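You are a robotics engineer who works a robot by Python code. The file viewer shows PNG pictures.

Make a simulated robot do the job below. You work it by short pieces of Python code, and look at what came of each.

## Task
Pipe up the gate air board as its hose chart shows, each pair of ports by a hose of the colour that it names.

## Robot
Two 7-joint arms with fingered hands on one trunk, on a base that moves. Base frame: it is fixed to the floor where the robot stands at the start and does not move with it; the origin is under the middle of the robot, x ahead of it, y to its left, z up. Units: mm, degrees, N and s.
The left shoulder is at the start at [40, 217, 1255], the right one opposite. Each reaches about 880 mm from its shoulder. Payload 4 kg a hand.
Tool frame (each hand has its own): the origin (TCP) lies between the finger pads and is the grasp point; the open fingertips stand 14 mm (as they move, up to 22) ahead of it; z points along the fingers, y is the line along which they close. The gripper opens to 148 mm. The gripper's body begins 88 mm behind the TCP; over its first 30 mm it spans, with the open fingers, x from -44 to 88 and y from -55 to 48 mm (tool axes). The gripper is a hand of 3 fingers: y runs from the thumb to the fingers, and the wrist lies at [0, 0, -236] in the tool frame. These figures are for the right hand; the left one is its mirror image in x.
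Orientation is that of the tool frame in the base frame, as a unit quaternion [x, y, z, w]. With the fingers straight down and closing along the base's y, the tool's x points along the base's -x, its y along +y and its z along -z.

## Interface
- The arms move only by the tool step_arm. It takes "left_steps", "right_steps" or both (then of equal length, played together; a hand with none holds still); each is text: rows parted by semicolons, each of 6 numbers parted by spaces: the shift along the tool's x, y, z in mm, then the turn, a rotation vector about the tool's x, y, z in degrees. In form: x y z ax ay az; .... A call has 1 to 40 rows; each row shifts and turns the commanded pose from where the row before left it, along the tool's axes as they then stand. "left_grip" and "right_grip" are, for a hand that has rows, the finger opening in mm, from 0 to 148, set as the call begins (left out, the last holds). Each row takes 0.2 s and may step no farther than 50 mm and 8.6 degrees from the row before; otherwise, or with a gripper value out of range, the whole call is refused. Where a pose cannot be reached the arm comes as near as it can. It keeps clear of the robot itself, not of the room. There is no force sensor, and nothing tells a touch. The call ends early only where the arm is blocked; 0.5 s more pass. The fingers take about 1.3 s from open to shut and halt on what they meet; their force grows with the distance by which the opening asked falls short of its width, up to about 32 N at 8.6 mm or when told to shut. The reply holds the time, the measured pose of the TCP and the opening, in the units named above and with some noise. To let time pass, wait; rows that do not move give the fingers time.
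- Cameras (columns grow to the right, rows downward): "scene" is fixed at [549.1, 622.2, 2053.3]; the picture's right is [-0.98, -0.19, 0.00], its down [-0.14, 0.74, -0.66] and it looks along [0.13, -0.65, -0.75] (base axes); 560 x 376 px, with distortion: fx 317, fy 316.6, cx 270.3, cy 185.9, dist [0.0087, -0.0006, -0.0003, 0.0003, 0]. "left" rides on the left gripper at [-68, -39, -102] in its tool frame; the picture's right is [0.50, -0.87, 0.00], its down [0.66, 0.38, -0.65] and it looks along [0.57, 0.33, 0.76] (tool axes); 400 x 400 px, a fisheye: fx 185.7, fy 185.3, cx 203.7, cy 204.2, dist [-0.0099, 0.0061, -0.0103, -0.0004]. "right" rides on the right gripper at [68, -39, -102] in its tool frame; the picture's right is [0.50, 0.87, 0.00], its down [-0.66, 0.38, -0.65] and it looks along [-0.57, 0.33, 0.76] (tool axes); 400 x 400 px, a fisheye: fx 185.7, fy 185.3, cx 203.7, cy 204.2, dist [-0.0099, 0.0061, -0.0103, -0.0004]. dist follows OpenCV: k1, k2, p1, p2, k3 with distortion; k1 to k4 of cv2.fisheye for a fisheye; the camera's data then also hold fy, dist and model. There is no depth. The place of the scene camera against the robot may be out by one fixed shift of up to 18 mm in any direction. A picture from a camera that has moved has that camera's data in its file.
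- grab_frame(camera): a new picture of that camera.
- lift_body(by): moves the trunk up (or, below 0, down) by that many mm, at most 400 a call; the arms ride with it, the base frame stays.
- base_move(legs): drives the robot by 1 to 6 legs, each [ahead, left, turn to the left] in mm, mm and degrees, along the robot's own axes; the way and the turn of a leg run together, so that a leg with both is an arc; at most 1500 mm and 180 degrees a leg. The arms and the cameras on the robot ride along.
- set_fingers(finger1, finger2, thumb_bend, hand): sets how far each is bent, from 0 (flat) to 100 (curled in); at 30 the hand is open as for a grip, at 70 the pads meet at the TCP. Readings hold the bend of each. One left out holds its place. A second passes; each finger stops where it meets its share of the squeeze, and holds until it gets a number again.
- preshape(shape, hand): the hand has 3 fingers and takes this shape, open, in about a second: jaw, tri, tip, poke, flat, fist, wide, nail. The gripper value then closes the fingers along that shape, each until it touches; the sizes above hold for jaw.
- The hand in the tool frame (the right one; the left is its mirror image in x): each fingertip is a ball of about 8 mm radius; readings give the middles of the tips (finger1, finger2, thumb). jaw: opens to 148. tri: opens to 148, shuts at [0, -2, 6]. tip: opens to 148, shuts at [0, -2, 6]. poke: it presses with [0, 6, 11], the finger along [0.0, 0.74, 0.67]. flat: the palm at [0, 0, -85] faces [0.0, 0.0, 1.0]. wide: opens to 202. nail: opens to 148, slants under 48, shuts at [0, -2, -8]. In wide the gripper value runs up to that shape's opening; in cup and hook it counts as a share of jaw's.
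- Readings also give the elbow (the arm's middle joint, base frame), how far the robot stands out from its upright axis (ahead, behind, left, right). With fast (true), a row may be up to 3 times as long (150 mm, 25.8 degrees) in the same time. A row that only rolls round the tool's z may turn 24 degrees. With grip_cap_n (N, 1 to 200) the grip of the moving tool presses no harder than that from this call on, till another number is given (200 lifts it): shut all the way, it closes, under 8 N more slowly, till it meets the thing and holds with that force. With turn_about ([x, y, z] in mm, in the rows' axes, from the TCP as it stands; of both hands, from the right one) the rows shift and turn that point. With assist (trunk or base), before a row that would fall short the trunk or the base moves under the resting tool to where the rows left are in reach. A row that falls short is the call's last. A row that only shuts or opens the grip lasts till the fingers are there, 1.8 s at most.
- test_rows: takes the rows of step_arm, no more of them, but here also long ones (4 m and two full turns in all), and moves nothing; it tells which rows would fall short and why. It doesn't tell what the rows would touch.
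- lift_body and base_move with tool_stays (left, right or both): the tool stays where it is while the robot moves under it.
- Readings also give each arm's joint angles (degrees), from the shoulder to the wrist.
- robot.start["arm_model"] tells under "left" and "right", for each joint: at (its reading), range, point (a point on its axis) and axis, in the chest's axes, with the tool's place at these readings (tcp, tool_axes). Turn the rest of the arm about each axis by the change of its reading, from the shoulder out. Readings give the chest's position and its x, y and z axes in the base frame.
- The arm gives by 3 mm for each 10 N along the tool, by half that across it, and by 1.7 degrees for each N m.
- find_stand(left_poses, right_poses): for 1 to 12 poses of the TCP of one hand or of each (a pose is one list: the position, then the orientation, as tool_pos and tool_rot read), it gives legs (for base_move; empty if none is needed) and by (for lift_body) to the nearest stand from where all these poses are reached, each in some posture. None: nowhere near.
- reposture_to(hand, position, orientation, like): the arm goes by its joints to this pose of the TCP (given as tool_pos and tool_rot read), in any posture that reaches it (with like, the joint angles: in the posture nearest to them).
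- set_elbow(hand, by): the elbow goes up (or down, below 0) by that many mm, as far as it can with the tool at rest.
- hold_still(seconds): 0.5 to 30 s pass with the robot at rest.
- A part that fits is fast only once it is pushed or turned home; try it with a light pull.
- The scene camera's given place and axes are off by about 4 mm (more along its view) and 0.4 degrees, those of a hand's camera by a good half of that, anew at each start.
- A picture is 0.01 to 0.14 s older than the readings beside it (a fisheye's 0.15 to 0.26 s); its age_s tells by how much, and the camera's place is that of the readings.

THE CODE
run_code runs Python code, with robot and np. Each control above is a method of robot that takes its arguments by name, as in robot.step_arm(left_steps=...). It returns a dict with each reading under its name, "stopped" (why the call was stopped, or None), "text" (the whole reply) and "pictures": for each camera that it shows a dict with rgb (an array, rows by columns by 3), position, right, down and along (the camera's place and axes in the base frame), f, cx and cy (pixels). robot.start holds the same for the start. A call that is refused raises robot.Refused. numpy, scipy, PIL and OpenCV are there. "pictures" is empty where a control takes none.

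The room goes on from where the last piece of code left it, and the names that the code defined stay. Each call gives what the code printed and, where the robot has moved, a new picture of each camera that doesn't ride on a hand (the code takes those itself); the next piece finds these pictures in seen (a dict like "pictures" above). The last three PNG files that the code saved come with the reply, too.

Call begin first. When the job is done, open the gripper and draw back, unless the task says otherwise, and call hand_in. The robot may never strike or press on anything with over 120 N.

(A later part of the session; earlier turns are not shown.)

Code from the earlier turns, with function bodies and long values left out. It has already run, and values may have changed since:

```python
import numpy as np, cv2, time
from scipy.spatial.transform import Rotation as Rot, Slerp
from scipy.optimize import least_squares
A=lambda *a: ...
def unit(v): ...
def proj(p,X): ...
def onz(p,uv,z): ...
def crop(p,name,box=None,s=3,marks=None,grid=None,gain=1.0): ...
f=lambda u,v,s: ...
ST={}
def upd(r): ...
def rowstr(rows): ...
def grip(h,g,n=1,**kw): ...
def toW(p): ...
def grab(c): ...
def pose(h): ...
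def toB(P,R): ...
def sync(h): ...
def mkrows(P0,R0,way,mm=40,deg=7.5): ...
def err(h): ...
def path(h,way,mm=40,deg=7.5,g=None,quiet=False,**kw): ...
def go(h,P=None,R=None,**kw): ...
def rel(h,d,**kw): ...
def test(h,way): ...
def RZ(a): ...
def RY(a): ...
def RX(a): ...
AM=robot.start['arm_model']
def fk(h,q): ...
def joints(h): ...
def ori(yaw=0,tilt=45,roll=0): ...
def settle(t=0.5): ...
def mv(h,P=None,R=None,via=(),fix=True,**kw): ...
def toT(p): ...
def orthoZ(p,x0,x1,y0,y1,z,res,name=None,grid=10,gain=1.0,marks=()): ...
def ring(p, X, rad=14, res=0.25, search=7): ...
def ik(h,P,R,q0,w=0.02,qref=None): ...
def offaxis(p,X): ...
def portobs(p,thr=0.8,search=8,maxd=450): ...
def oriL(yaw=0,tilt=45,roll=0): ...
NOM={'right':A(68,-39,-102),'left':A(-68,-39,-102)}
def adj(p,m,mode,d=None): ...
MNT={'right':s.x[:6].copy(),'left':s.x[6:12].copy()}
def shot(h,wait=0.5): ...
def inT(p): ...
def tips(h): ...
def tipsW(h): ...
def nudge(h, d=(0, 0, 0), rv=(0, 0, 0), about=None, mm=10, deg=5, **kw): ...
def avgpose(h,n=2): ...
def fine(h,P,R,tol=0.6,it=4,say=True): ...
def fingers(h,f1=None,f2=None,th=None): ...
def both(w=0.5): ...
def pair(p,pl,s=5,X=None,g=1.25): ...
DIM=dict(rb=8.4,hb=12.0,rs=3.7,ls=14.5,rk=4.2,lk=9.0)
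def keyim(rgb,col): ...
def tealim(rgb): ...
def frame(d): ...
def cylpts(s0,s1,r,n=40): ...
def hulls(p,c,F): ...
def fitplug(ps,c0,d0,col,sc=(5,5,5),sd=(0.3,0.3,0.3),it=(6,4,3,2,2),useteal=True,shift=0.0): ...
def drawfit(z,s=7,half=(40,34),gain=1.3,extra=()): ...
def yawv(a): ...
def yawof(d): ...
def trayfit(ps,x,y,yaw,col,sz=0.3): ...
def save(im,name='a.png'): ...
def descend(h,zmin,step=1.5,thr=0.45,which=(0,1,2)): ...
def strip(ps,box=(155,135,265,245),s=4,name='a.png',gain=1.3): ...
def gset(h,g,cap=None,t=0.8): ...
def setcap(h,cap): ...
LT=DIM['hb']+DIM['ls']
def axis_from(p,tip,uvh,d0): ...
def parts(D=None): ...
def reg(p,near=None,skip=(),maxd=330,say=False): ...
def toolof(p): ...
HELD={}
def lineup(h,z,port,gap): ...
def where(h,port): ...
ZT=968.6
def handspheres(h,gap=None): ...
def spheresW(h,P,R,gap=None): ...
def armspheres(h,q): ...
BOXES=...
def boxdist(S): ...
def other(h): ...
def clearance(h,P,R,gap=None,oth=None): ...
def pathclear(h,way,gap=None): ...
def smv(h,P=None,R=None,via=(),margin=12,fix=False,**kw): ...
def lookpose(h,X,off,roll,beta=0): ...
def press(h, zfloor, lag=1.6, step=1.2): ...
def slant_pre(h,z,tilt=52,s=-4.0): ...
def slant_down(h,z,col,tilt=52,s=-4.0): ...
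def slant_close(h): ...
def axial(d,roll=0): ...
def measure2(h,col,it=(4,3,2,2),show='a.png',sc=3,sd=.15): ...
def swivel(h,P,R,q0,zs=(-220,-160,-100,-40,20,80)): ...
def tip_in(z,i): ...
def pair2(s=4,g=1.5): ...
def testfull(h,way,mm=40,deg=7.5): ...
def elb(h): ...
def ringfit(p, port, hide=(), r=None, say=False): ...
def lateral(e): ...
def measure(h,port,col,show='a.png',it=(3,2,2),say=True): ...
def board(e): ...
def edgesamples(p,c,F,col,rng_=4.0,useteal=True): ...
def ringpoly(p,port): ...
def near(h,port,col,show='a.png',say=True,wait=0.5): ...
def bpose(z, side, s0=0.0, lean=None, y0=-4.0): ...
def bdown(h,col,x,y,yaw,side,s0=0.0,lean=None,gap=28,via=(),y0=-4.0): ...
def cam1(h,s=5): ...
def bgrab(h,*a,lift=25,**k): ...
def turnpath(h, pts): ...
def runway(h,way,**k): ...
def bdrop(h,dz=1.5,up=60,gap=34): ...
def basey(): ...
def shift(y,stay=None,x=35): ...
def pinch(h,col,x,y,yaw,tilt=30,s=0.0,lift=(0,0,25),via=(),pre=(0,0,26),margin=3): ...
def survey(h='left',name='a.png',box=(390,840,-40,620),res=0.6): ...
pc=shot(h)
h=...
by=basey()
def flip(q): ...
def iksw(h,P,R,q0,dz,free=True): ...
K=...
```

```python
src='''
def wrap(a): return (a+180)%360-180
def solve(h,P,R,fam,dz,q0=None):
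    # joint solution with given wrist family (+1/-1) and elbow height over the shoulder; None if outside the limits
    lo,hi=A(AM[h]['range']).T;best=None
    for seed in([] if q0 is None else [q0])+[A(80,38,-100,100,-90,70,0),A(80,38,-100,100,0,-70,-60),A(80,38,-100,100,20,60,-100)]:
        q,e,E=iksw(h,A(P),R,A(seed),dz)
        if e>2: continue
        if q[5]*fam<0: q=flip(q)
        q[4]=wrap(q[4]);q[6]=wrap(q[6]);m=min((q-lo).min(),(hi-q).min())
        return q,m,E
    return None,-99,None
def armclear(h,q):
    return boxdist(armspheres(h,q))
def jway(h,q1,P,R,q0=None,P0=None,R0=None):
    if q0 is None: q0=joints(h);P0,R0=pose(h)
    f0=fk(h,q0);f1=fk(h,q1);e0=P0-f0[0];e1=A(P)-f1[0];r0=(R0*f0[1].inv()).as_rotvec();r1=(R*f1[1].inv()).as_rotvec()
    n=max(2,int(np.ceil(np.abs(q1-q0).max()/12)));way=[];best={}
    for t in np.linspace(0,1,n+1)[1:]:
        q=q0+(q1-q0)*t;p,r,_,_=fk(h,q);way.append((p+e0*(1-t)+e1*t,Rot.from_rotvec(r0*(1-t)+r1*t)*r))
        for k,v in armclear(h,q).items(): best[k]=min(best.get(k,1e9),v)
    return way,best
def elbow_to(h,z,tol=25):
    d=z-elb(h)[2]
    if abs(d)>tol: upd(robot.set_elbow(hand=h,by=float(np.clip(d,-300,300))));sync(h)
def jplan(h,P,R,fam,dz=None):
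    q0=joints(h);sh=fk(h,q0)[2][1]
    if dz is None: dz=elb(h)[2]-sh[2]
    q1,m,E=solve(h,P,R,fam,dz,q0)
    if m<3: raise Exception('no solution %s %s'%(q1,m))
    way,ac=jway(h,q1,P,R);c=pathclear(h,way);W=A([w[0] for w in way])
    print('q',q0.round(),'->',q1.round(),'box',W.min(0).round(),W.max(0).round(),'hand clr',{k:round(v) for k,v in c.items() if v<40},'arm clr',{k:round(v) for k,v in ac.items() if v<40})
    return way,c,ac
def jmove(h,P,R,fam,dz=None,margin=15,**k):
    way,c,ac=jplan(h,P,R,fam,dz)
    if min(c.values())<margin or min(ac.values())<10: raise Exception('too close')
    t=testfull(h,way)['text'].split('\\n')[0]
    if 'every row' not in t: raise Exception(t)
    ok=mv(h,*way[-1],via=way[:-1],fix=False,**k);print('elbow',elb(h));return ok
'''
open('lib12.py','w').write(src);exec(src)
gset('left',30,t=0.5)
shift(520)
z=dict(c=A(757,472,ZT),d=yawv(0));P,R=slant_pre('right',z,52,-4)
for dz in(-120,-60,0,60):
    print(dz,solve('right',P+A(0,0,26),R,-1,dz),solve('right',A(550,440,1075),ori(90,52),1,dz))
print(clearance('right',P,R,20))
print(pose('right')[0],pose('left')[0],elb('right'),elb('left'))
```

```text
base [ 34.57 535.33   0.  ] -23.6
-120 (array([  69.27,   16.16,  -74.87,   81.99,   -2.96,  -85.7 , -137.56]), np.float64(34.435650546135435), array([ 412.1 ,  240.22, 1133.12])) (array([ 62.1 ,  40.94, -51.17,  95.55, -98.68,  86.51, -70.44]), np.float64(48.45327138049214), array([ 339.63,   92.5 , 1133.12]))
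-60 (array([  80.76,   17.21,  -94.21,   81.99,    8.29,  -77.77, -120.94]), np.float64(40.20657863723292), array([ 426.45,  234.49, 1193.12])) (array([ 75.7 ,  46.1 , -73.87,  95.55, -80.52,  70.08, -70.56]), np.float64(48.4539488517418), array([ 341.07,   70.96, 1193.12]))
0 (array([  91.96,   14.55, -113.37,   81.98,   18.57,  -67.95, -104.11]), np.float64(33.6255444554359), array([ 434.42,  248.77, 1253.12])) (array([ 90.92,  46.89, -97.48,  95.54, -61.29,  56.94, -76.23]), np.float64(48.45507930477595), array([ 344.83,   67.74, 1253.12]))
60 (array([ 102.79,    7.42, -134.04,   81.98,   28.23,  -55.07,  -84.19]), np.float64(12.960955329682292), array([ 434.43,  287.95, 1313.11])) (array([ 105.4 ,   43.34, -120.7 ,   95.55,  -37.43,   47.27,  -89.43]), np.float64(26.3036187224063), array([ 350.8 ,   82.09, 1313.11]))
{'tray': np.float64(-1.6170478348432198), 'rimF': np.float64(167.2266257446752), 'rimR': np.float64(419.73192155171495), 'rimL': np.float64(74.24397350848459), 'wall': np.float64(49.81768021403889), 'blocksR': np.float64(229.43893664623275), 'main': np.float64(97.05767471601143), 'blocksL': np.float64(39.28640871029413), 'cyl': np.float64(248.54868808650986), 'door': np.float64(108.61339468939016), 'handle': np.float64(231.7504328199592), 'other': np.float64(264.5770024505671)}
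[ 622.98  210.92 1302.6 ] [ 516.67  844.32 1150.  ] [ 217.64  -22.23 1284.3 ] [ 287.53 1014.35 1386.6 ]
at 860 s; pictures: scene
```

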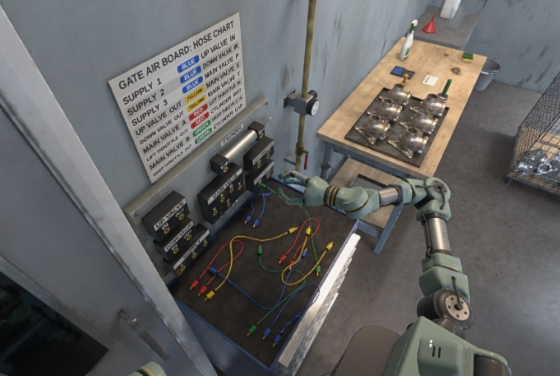

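```python
h='right'
smv(h,A(680,460,1070),ori(0,55),via=[(A(640,380,1200),ori(0,70))])
print(elb(h))
z=pinch(h,'blue',757,472,0,tilt=52,s=-4.0,lift=(-10,0,25))
print(joints(h),elb(h))
```

```text
right at [ 681.56  459.68 1070.3 ] err [ 1.56 -0.32  0.3 ] [-0.09 -0.04  0.17] gap 34.6 q [ 87.  25. -93. 107.  60. -98. -62.]
[ 418.16  183.9  1228.2 ]
right at [ 750.63  472.22 1004.1 ] err [-2.26  0.22 -1.  ] [-0.04 -0.06 -0.04] gap 45.3 q [ 81.  18. -94.  84.  52. -79. -75.]
plug [753.14 472.41 970.02] yaw 1.0 [(53, 17)] rms 0.46
down [0.34 0.53 1.25] [ 16.2   8.4   6.3 -15.9   7.9   6.3  -0.5 -17.6   6. ]
closed [ 14.    4.8   5.8 -13.2   5.1   7.   -0.1  -8.1   4.7] [66.0, 66.0, 69.0]
held [ 14.    5.7   6.7 -14.2   6.2   6.3   0.1  -6.8   5.4] [0.05 5.72 7.59] [ 0.   -0.65  0.76]
[ 80.1  19.2 -94.4  87.4  51.5 -80.3 -74.4] [ 424.41  224.26 1194.3 ]
at 886 s; pictures: scene, a.png
```

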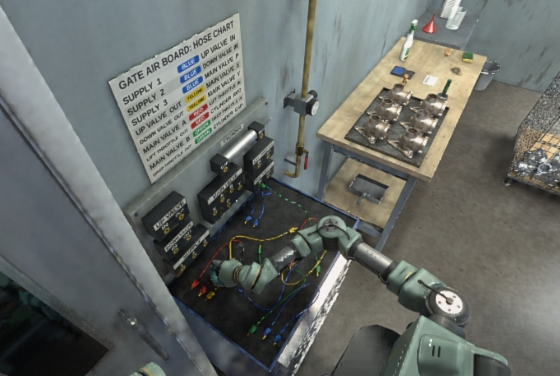

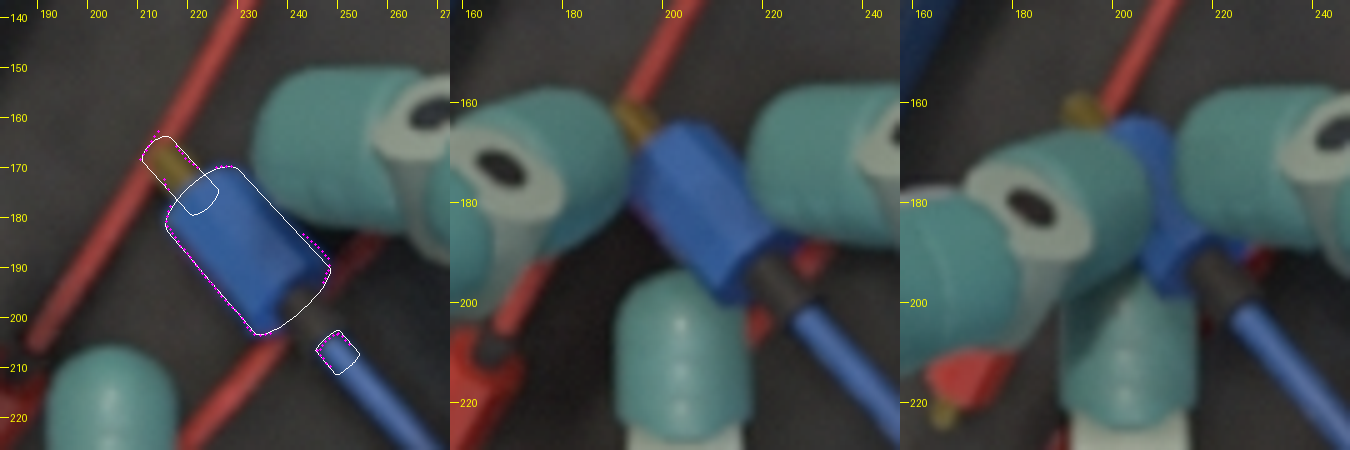

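```python
src='''
def solve(h,P,R,fam,dz,q0=None):
    lo,hi=A(AM[h]['range']).T
    for seed in([] if q0 is None else [q0])+[A(80,38,-100,100,-90,70,0),A(80,38,-100,100,0,-70,-60),A(80,38,-100,100,20,60,-100)]:
        q,e,E=iksw(h,A(P),R,A(seed),dz)
        if e>2: continue
        if q[5]*fam<0: q,e,E=iksw(h,A(P),R,flip(q),dz)
        if e>2 or q[5]*fam<0: continue
        q[4]=wrap(q[4]);q[6]=wrap(q[6]);m=min((q-lo).min(),(hi-q).min())
        return q,m,E
    return None,-99,None
'''
open('lib12.py','a').write(src);exec(src)
h='right'
print(np.degrees(np.arccos(np.abs([unit(AM[h]['axis'][i])@unit(AM[h]['axis'][i+1]) for i in range(6)]))))
smv(h,A(670,470,1050),ori(0,52),mm=15)
by=basey()
K=[('insR',A(765,by-164,1105),ori(1,88)),('ins0',A(765,by-40,1105),ori(1,88)),('insHi',A(765,by-40,1325),ori(1,88)),('y25',A(660,by-50,1110),ori(25,88)),('y48',A(620,by-50,1110),ori(48,88)),('y70',A(580,by-50,1100),ori(70,88)),('st86',A(550,by-50,1075),ori(90,86)),('st52',A(550,by-50,1075),ori(90,52)),('pick90',A(550,by-50,970),ori(90,52)),('pick45',A(600,by-50,970),ori(45,52)),('pick0',A(700,by-50,970),ori(0,52)),('pick-30',A(700,by-150,970),ori(-30,52)),('B0',A(550,by-50,970),ori(0,0)),('B180',A(550,by-50,970),ori(180,0))]
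for n,P,R in K:
    s='%-7s'%n
    for dz in(-150,-60,30):
        for fam in(1,-1):
            q,m,E=solve(h,P,R,fam,dz);s+=' | %-17s'%('-' if q is None else ' '.join('%d'%v for v in q[4:])+('!' if m<3 else ''))
    print(s)
way,c,ac=jplan(h,A(560,470,1075),ori(88,52),1,-60);print(A([w[0] for w in way]).round())
```

```text
[90.   90.   90.   90.   59.99 59.98]
right at [ 667.33  471.73 1050.2 ] err [-2.67  1.73  0.2 ] [0.18 0.35 0.1 ] gap 3.8 q [  84.   24.  -93.  107.   62. -100.  -60.]
insR    | 141 67 65         | 0 -67 -76         | 142 76 86         | 5 -76 -51         | 146 82 108        | 13 -82 -24       
ins0    | 136 79 62         | 1 -79 -72         | 143 87 81         | 14 -87 -47        | 155 89 104        | 28 -89 -22       
insHi   | 138 83 -1         | 6 -83 -133        | 151 90 31         | 25 -90 -94        | 162 89 54!        | 35 -89 -73       
y25     | 146 59 66         | -1 -59 -81        | 137 68 87         | -4 -68 -54        | 132 79 106        | -2 -79 -28       
y48     | 176 18 60!        | 5 -18 -110        | 127 28 115        | -38 -28 -49       | 109 49 135        | -44 -49 -18      
y70     | -42 23 -83        | 149 -23 108       | 29 23 -146        | -138 -23 45       | 60 45 -179!       | -95 -45 24       
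st86    | -44 57 -103       | 166 -57 107!      | -4 53 -131        | -156 -53 77       | 28 67 -163        | -114 -67 53      
st52    | -109 90 -66       | 124 -90 167       | -81 64 -63        | 133 -64 151       | -50 45 -75        | 152 -45 128      
pick90  | -93 67 -71        | 123 -67 145       | -61 44 -78        | 141 -44 125       | -8 32 -113        | -171 -32 83!     
pick45  | -152 54 16        | 56 -54 -134       | -158 39 47        | 41 -39 -112       | 176 31 92!        | 12 -30 -71       
pick0   | 168 92 47!        | 43 -92 -77        | -177 83 71!       | 49 -83 -60        | -165 68 98!       | 52 -68 -43       
pick-30 | 152 119 49        | 53 -119 -48       | 177 107 75!       | 66 -107 -35       | -156 87 102       | 74 -87 -26       
B0      | 178 150 0!        | 122 -150 -55      | -136 113 32       | 117 -113 -72      | -107 85 45        | 121 -85 -84      
B180    | 178 150 -179!     | 122 -150 124      | -136 113 -147     | 117 -113 107      | -107 85 -134      | 121 -85 95       
q [  84.   24.  -93.  107.   62. -100.  -60.] -> [ 77.  43. -76.  96. -82.  65. -65.] box [ 560.  470. 1072.] [ 711.  577. 1224.] hand clr {} arm clr {}
[[ 687.  491. 1072.]
 [ 701.  510. 1100.]
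 [ 710.  527. 1130.]
 [ 711.  542. 1161.]
 [ 704.  555. 1189.]
 [ 690.  565. 1210.]
 [ 671.  573. 1222.]
 [ 649.  577. 1224.]
 [ 627.  577. 1216.]
 [ 606.  571. 1198.]
 [ 589.  557. 1172.]
 [ 575.  536. 1141.]
 [ 566.  507. 1107.]
 [ 560.  470. 1075.]]
at 888 s; pictures: scene
```

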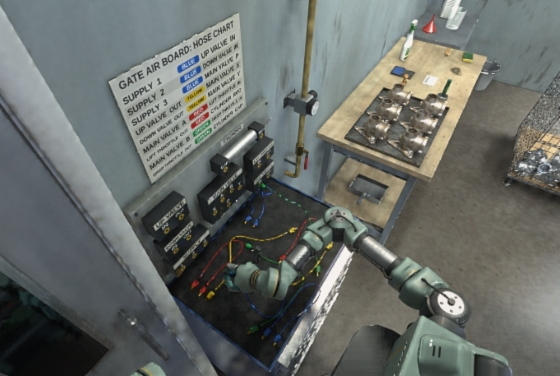

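```python
src='''
def jway(h,q1,P,R,q0=None,P0=None,R0=None,bulge=(0,0,0)):
    if q0 is None: q0=joints(h);P0,R0=pose(h)
    f0=fk(h,q0);f1=fk(h,q1);r0=(R0*f0[1].inv()).as_rotvec();r1=(R*f1[1].inv()).as_rotvec()
    n=max(2,int(np.ceil(np.abs(q1-q0).max()/10)));way=[];best={};qa=q0[:4].copy();Q=[]
    for t in np.linspace(0,1,n+1)[1:]:
        qw=q0[4:]+(q1-q0)[4:]*t;X=f0[0]*(1-t)+f1[0]*t+A(bulge)*4*t*(1-t);ez=f0[2][3][2]*(1-t)+f1[2][3][2]*t
        def fn(x):
            p,r,pts,_=fk(h,np.r_[x,qw]);return np.r_[p-X,0.3*(pts[3][2]-ez)]
        qa=least_squares(fn,qa).x;q=np.r_[qa,qw];p,r,_,_=fk(h,q);Q.append(q)
        way.append((p+(P0-f0[0])*(1-t)+(A(P)-f1[0])*t,Rot.from_rotvec(r0*(1-t)+r1*t)*r))
        for k,v in armclear(h,q).items(): best[k]=min(best.get(k,1e9),v)
    JW['Q']=A(Q);return way,best
JW={}
def yt(R):
    d=R.apply([0,0,1]);u=R.apply([0,-1,0]);y=yawof(d);t=np.degrees(np.arccos(-d[2]));r=(ori(y,t).inv()*R).as_rotvec(degrees=True)[2];return A(y,t,r).round()
'''
open('lib12.py','a').write(src);exec(src)
way,c,ac=jplan(h,A(560,470,1075),ori(88,52),1,-60)
for w,q in zip(way,JW['Q']): print(w[0].round(),yt(w[1]),q.round())
print(testfull(h,way)['text'])
```

```text
q [  84.   24.  -93.  107.   62. -100.  -60.] -> [ 77.  43. -76.  96. -82.  65. -65.] box [ 560.  470. 1052.] [ 661.  472. 1075.] hand clr {} arm clr {}
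[ 661.  472. 1052.] [ 8. 55.  7.] [ 84.  28. -95. 112.  53. -90. -61.]
[ 655.  472. 1053.] [15. 58. 12.] [ 83.  32. -96. 115.  45. -80. -61.]
[ 648.  471. 1055.] [22. 62. 16.] [ 83.  36. -98. 117.  36. -71. -61.]
[ 642.  471. 1056.] [27. 65. 19.] [  83.   39. -100.  118.   28.  -61.  -61.]
[ 636.  471. 1057.] [33. 68. 20.] [  82.   42. -102.  118.   19.  -51.  -62.]
[ 629.  471. 1059.] [38. 71. 21.] [  82.   44. -103.  117.   11.  -42.  -62.]
[ 623.  471. 1060.] [43. 73. 20.] [  81.   46. -103.  115.    3.  -32.  -62.]
[ 617.  471. 1062.] [48. 74. 19.] [  81.   48. -103.  113.   -6.  -22.  -62.]
[ 611.  471. 1063.] [53. 75. 17.] [  80.   49. -102.  111.  -14.  -12.  -63.]
[ 604.  471. 1065.] [59. 75. 15.] [  80.   49. -101.  108.  -23.   -3.  -63.]
[ 598.  471. 1066.] [64. 74. 12.] [ 79.  50. -99. 106. -31.   7. -63.]
[ 592.  471. 1068.] [69. 72. 10.] [ 79.  50. -96. 103. -40.  17. -63.]
[ 585.  470. 1069.] [73. 69.  7.] [ 78.  49. -92. 101. -48.  26. -64.]
[ 579.  470. 1071.] [77. 66.  5.] [ 78.  48. -88.  99. -56.  36. -64.]
[ 573.  470. 1072.] [81. 62.  3.] [ 77.  47. -84.  97. -65.  46. -64.]
[ 566.  470. 1074.] [85. 57.  1.] [ 77.  45. -80.  96. -73.  55. -64.]
[ 560.  470. 1075.] [88. 52. -0.] [ 77.  43. -76.  96. -82.  65. -65.]
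every row is in reach
right fingertips at the last pose, as now bent (base frame): [[714.0, 204.0, 1065.0], [689.0, 216.0, 1065.0], [705.0, 217.0, 1076.0]]
at 888 s; pictures: scene
```

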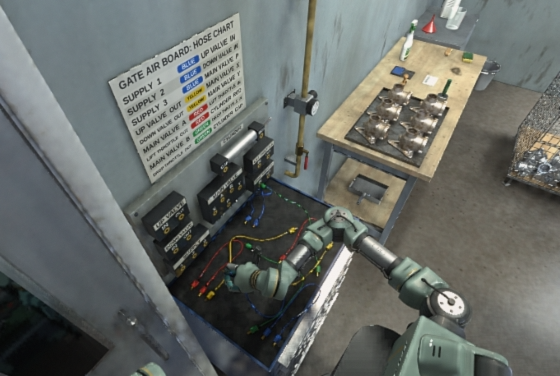

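```python
jmove('right',A(570,490,1075),ori(88,52),1,-60)
print(tips('right').ravel())
P,R=pose('right');c=P+R.apply(HELD['c']);d=R.apply(HELD['d']);print(c,d)
Rl=axial(-d,60);Pl=c+d*(LT+45)
for dz in(-120,-60,0,60): print(solve('left',Pl,Rl,1,dz))
print(joints('left'),elb('left'))
way,cc,ac=jplan('left',Pl+d*40,Rl,1,-20)
crop(shot('right'),'a.png',None,s=2,gain=1.3)
```

```text
q [  84.   24.  -93.  107.   62. -100.  -60.] -> [ 77.  40. -77.  93. -82.  65. -64.] box [ 570.  473. 1052.] [ 662.  490. 1075.] hand clr {} arm clr {}
right at [ 572.33  487.54 1074.  ] err [ 2.33 -2.46 -1.  ] [-0.03 -0.26 -0.27] gap 3.2 q [ 110.   34. -131.   94.  -18.   38.  -96.]
elbow [ 379.49  132.62 1347.3 ]
[ 14.    5.7   6.7 -14.2   6.2   6.3  -0.6  -5.7   3.8]
[ 572.52  489.99 1064.82] [0.04 1.   0.04]
(array([  66.38,   37.69,  -82.43,   77.53,  -27.78,   61.18, -178.42]), np.float64(-6.423944157529235), array([ 359.69,  949.13, 1138.03]))
(array([  80.78,   36.53, -109.06,   77.53,   -1.27,   61.83,  162.61]), np.float64(9.391083874825313), array([ 381.48,  943.97, 1198.03]))
(array([  93.92,   29.37, -136.67,   77.53,   22.59,   71.91,  141.65]), np.float64(10.329860686488615), array([ 405.81,  910.57, 1258.03]))
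(None, -99, None)
[ 124.2   51.2 -116.1   99.9 -103.7  106.9   39.7] [ 287.79 1013.49 1386.3 ]
q [ 124.   51. -116.  100. -104.  107.   40.] -> [  90.   36. -127.   76.   10.   73.  149.] box [ 521.  600. 1069.] [ 577.  826. 1143.] hand clr {'rimL': 40} arm clr {}
at 892 s; pictures: scene, a.png
```

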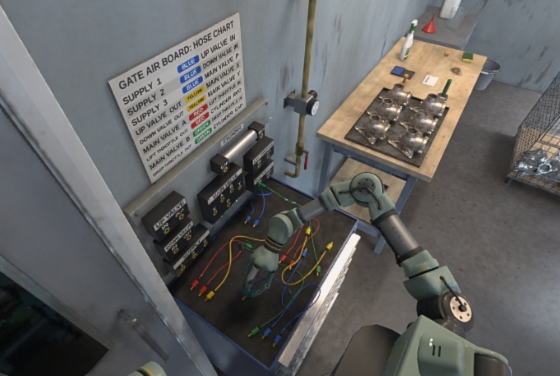

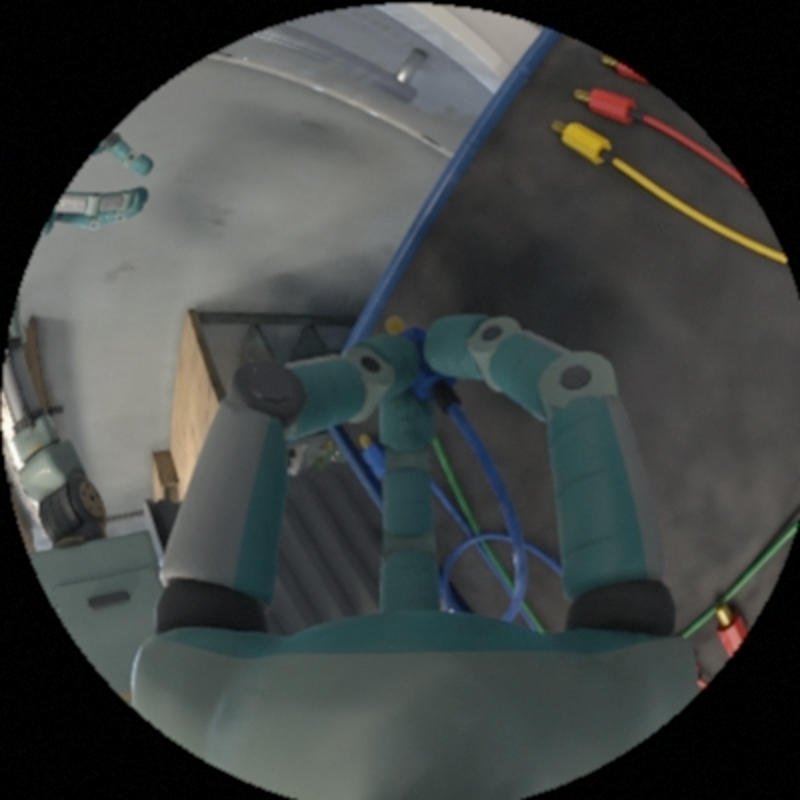

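```python
gset('left',30,cap=12,t=0.5)
jmove('left',Pl+d*15,Rl,1,-20)
z=measure2('right','blue',it=(6,4,3,2,2))
print(tip_in(z,1))
```

```text
q [ 124.   51. -116.  100. -104.  107.   40.] -> [  90.   34. -127.   77.   13.   70.  149.] box [ 521.  575. 1068.] [ 576.  822. 1144.] hand clr {'rimL': 33} arm clr {}
left at [ 575.63  573.67 1067.5 ] err [-0.37 -1.58 -0.75] [0.33 0.05 0.06] gap 30.5 q [  80.   39. -105.   79.   -6.   62.  166.]
elbow [ 368.92  957.84 1191.  ]
c [ 573.65  493.44 1062.17] d [ 0.02  0.99 -0.12] [(11, 17), (13, 11)] rms 0.62 off [ 1.05 -0.68] | held [ 0.63  4.73 11.47] [-0.02 -0.51  0.86]
[ 6.    1.29 57.25]
at 902 s; pictures: scene, a.png
```

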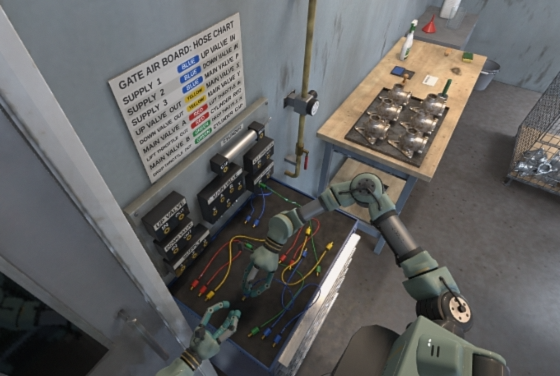

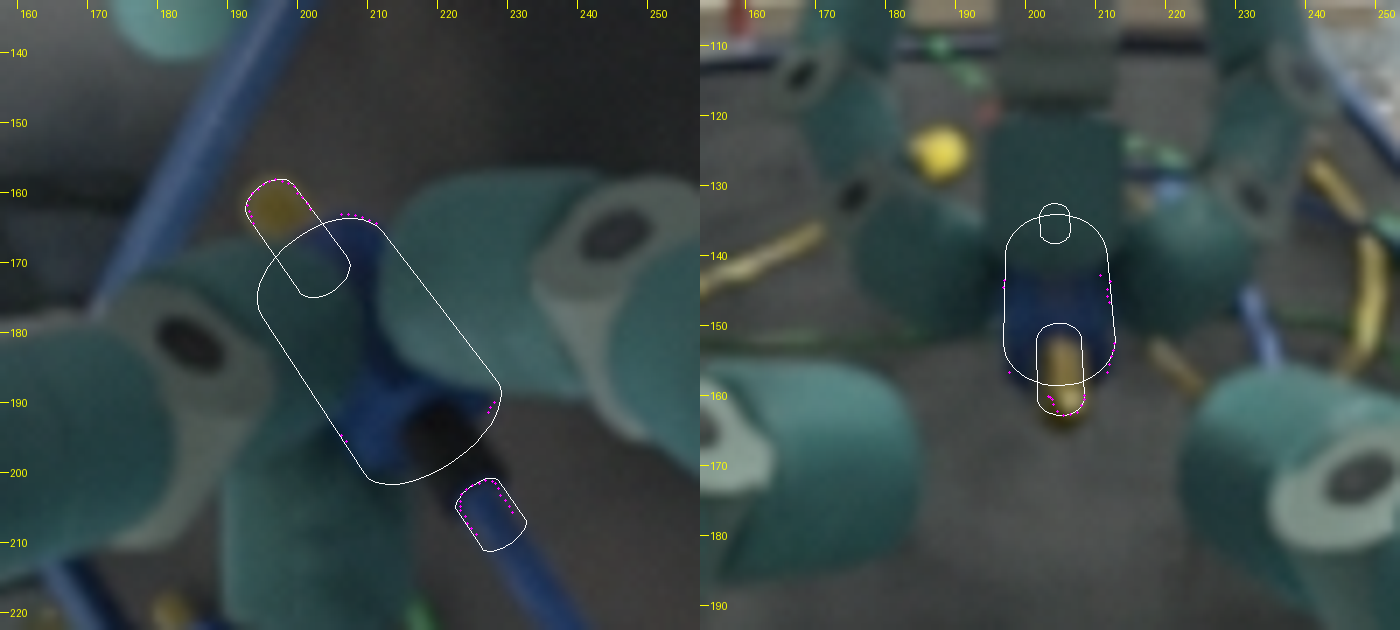

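```python
def face(z,o,dist,roll=60,rot=True):
    # put the stem's tip at (0,0,dist) of hand o, its axis along the stem
    P,R=pose(o);t=P+R.apply(tip_in(z,1))
    R1=axial(-z['d'],roll) if rot else R
    nudge(o,t-R1.apply([0,0,dist])-P,(R1*R.inv()).as_rotvec(degrees=True),mm=12)
face(z,'left',22)
z=measure2('right','blue',it=(4,3,2,2),show=None);print(tip_in(z,1),joints('left'));save(drawfit(z,7,half=(50,45),gain=1.8))
```

```text
c [ 572.89  494.95 1061.08] d [ 0.02  0.99 -0.11] [(5, 10), (25, 10)] rms 0.45 off [ 0.9  -1.12] | held [-0.07  5.4  12.77] [-0.02 -0.53  0.85]
[ 0.32  1.98 20.29] [  71.3   34.8 -100.8   76.3    1.3   63.7  155.5]
at 904 s; pictures: scene, a.png
```

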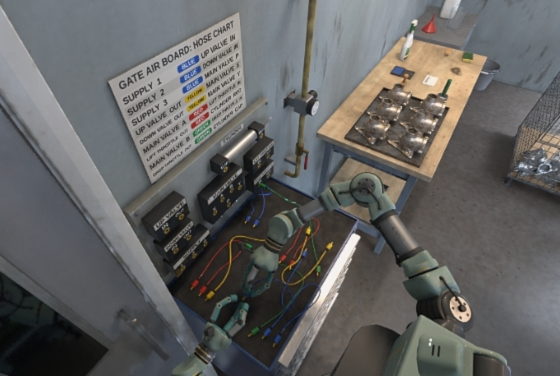

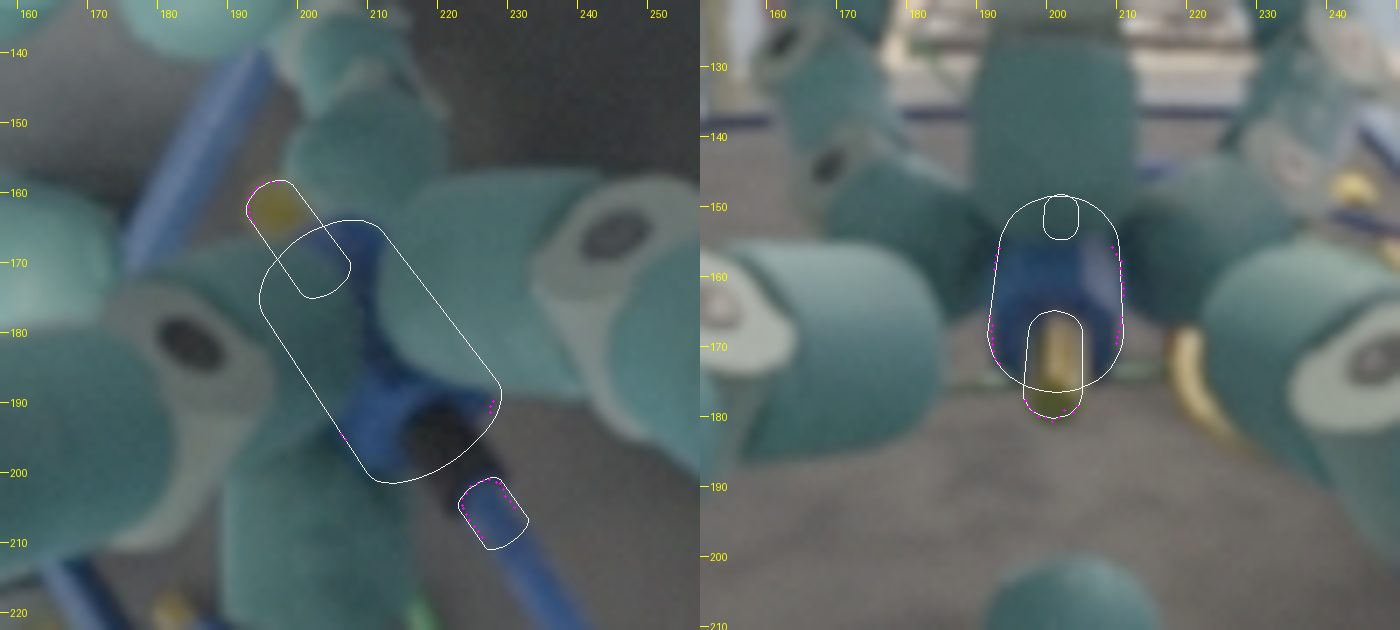

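```python
gset('left',20,t=0.6)
face(z,'left',8,rot=False)
z=measure2('right','blue',it=(3,2,2),show=None,sc=1.5,sd=.05);t=tip_in(z,1);print(t);I=[drawfit(z,5,half=(40,40),gain=1.8)]
face(z,'left',0.5,rot=False)
I.append(np.array(crop(shot('left'),None,(163,145,243,225),s=5,gain=1.8,marks=proj(shot('left',0),[pose('left')[0]]))))
save(np.hstack(I));print(tips('left').ravel())
```

```text
c [ 572.52  495.28 1060.71] d [ 0.02  0.99 -0.11] [(8, 15), (19, 13)] rms 0.57 off [-0.27 -0.41] | held [-0.44  5.46 13.22] [-0.02 -0.52  0.85]
[-0.55 -1.06  8.35]
[-15.3   8.6   5.7  14.6   9.1   5.9   0.1 -18.2   6.1]
at 908 s; pictures: scene, a.png
```

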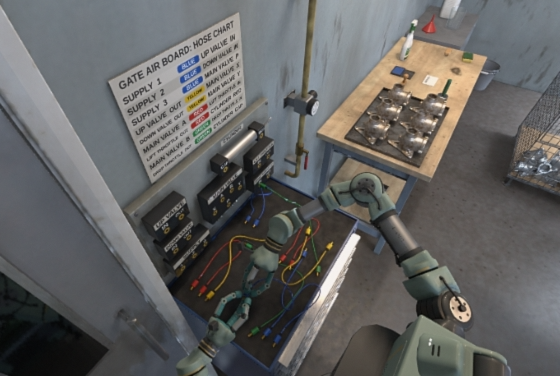

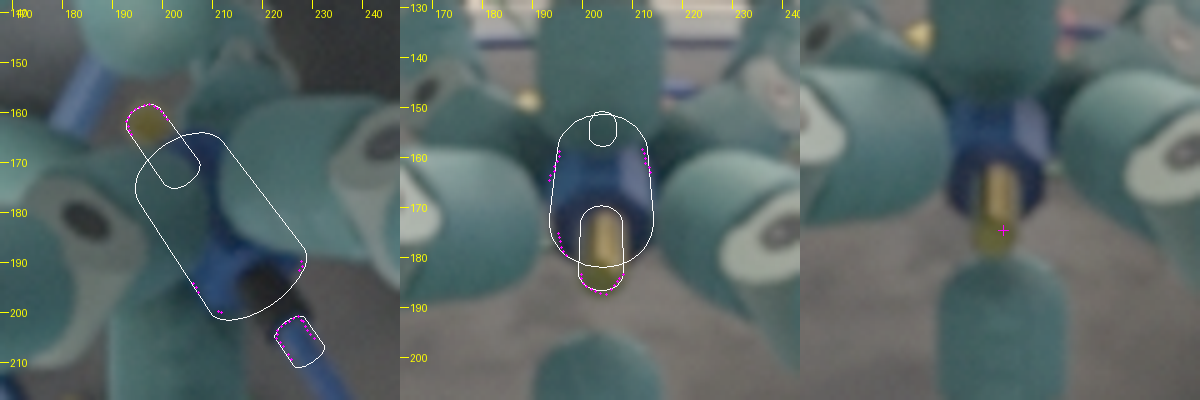

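```python
gset('left',0,cap=6,t=1.0);print(tips('left').ravel(),ST['left_bend'])
gset('left',0,cap=16,t=0.6);print(tips('left').ravel(),ST['left_bend'],ST['left_finger_gap'])
def camp(h,s=5,gain=1.7,box=(158,135,248,225)): return np.array(crop(shot(h),None,box,s=s,grid=20,gain=gain))
I=[camp('left')]
fingers('right',61,61,64)
I+=[camp('left'),camp('right')];save(np.hstack(I));print(tips('left').ravel(),elb('right'),joints('right'))
```

```text
[-8.9  4.7  6.5  8.8  4.8  6.5  0.  -8.2  6. ] [69.0, 68.0, 70.0]
[-8.9  4.7  6.5  8.8  4.8  6.5  0.2 -7.   5.2] [69.0, 68.0, 70.0] 2.2
right bend [61.0, 61.0, 64.0] tips [[21.2, 11.9, 5.6], [-22.3, 11.7, 6.7], [-0.1, -19.3, 6.0]]
[-8.5  6.   6.1  9.4  6.2  6.1  0.5 -5.8  5.1] [ 375.22  129.91 1348.5 ] [ 110.5   33.6 -130.8   94.3  -18.4   37.3  -95.5]
at 915 s; pictures: scene, a.png
```

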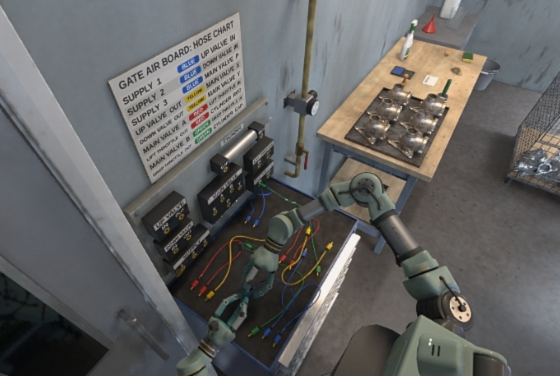

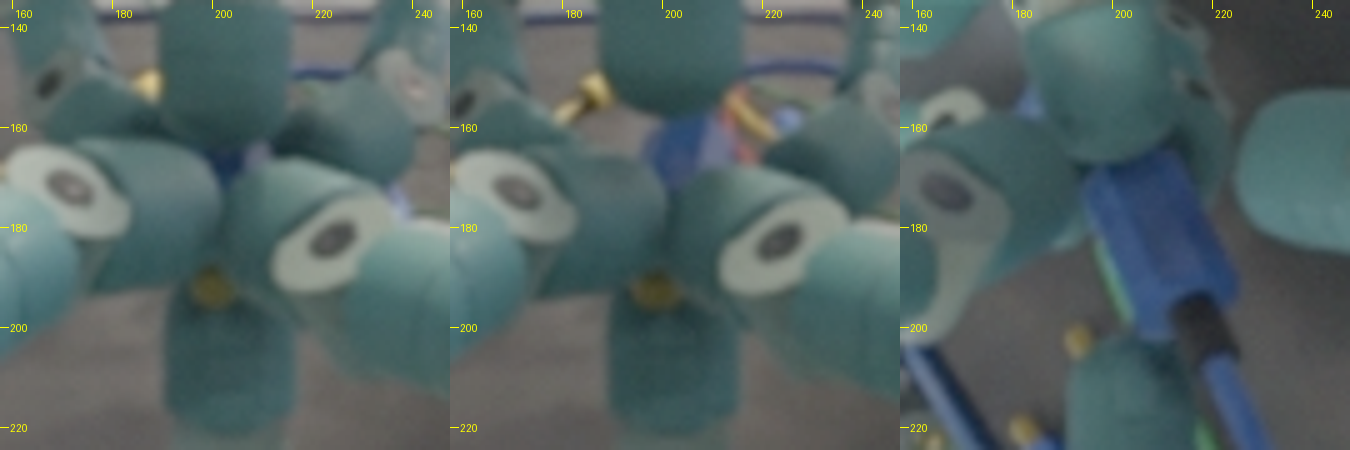

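```python
P0,R0=pose('right')
elbow_to('right',1190);print(joints('right'),elb('right'),pose('right')[0]-P0)
# plug as the left hand holds it
Pl,Rl=pose('left');dl=-Rl.apply([0,0,1]);cl=Pl-dl*(LT+0.5)
P,R=pose('right');HELD['c']=R.inv().apply(cl-P);HELD['d']=R.inv().apply(dl);print(cl,dl,HELD['c'],HELD['d'])
z=measure2('right','blue',it=(4,3,2,2),show=None,sc=2,sd=.12);save(drawfit(z,7,half=(50,45),gain=1.8))
```

```text
[ 75.5  39.8 -73.6  94.2 -85.3  65.9 -62.1] [ 367.93  101.07 1190.7 ] [ 0.18  0.08 -0.1 ]
[ 572.17  496.91 1062.11] [ 0.02  0.99 -0.12] [ 0.4   3.97 13.28] [-0.03 -0.51  0.86]
c [ 570.75  496.34 1061.68] d [ 0.14  0.98 -0.14] [(26, 0), (15, 7)] rms 0.44 off [-1.65  1.29] | held [-1.49  4.6  12.54] [ 0.09 -0.49  0.87]
at 918 s; pictures: scene, a.png
```

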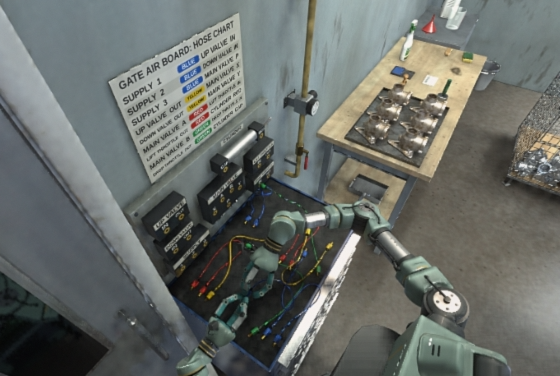

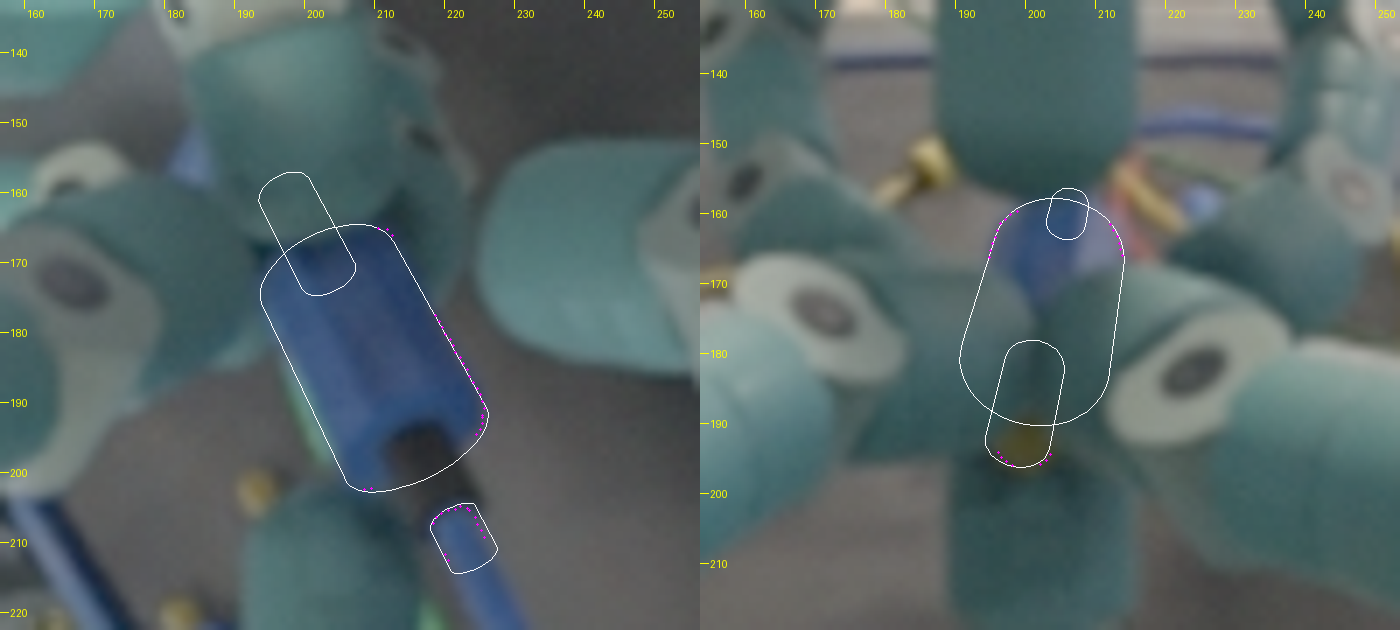

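```python
def toaxial(h,z,col):
    c,d=z['c'],z['d'];P,R=pose(h);Rf=axial(d,0);rv=(Rf*R.inv()).as_rotvec()
    R1=Rot.from_rotvec(rv*0.45)*R
    mv(h,c-R1.apply([0,2.5,11]),R1,fix=False,mm=10,deg=5)
    gset(h,34,t=0.6)
    mv(h,c-Rf.apply([0,0,11]),Rf,fix=False,mm=10,deg=5)
    P,R=pose(h);HELD['c']=R.inv().apply(c-P);HELD['d']=R.inv().apply(d)
    z=measure2(h,col,it=(3,2,2),show=None,sc=1.5,sd=.08)
    nudge(h,pose(h)[1].apply(HELD['c']-A(0,0,9)));HELD['c']=A(0,0,9)
    return z
z=toaxial('right',z,'blue')
z=measure2('right','blue',it=(3,2,2),show=None,sc=1.5,sd=.08);save(drawfit(z,7,half=(50,45),gain=1.8))
```

```text
right at [ 571.65  486.6  1068.  ] err [ 1.7  -0.81 -0.52] [-0.25 -0.15  0.  ] gap 22.4 q [ 64.  42. -66.  95. -76.  57. -69.]
right at [ 567.74  485.57 1063.1 ] err [-1.52  0.02 -0.14] [ 0.04 -0.17 -0.01] gap 33.9 q [ 49.  41. -53.  94. -63.  51. -84.]
c [ 570.66  495.72 1060.78] d [ 0.08  0.99 -0.14] [(16, 0), (12, 7)] rms 0.50 off [-1.73 -0.53] | held [ 1.09  0.34 10.03] [-0.05 -0.    1.  ]
c [ 571.36  495.28 1060.35] d [ 0.09  0.99 -0.14] [(21, 0), (14, 6)] rms 0.53 off [-0.95 -0.83] | held [0.17 0.22 8.19] [-0.04 -0.    1.  ]
at 923 s; pictures: scene, a.png
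```

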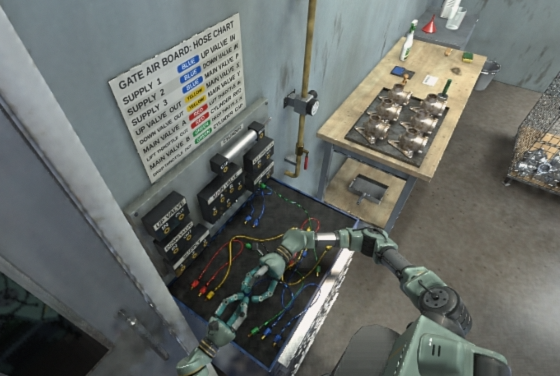

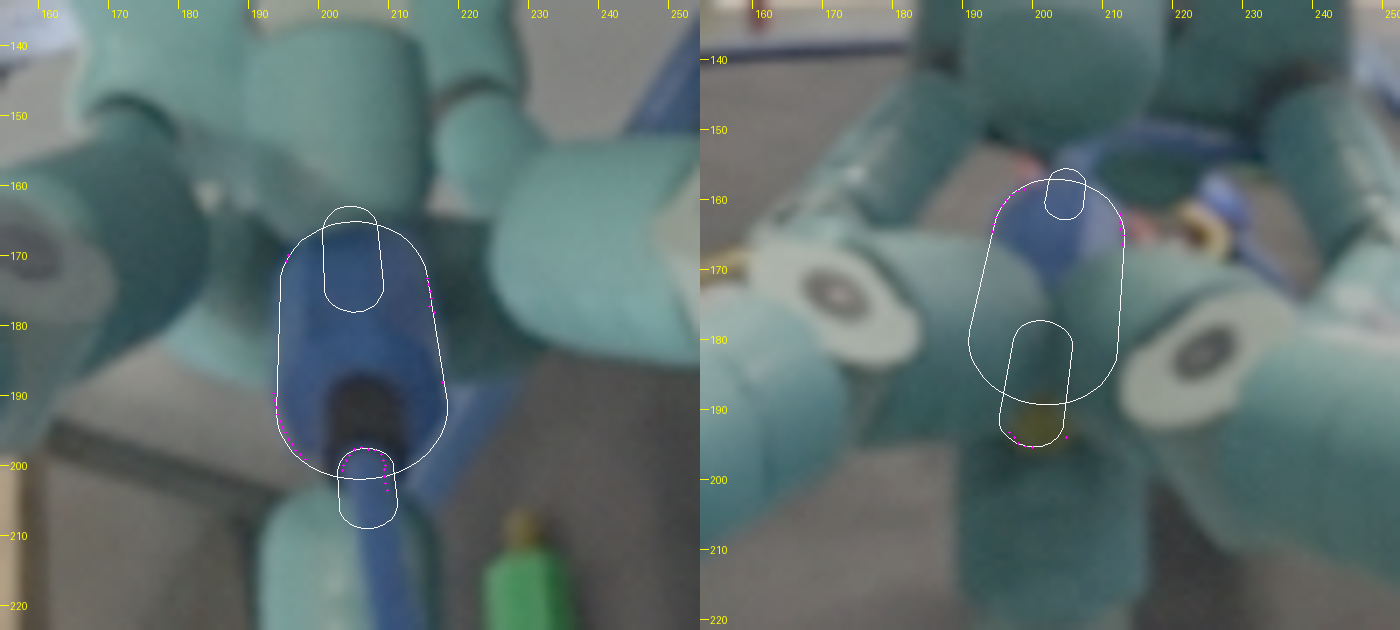

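```python
def takeover(h,col):
    o=other(h)
    gset(h,0,cap=6,t=1.0);gset(h,0,cap=20,t=0.6);print('closed',tips(h).ravel(),ST[h+'_finger_gap'])
    r=np.hypot(*tips(h)[:,:2].T)
    if r.mean()<13 or r.max()>20: raise Exception('odd grip %s'%r)
    gset(o,30,t=0.6);nudge(o,pose(o)[1].apply([0,0,-45]),mm=15)
    z=measure2(h,col,it=(3,2,2),show=None,sc=1.5,sd=.08);save(drawfit(z,7,half=(50,45),gain=1.8));return z
z=takeover('right','blue')
print(joints('right'),elb('right'))
```

```text
closed [ 11.6   8.2   6.4 -10.3   7.8   5.    0.4 -13.5   5.8] 11.0
c [ 569.95  494.38 1060.75] d [ 0.06  0.99 -0.16] [(5, 0), (3, 7)] rms 0.33 off [-0.32 -0.67] | held [-0.96  0.91  7.42] [-0.08  0.02  1.  ]
[ 48.9  40.6 -53.5  93.5 -63.3  51.4 -83.8] [ 305.2    96.05 1077.7 ]
at 930 s; pictures: scene, a.png
```

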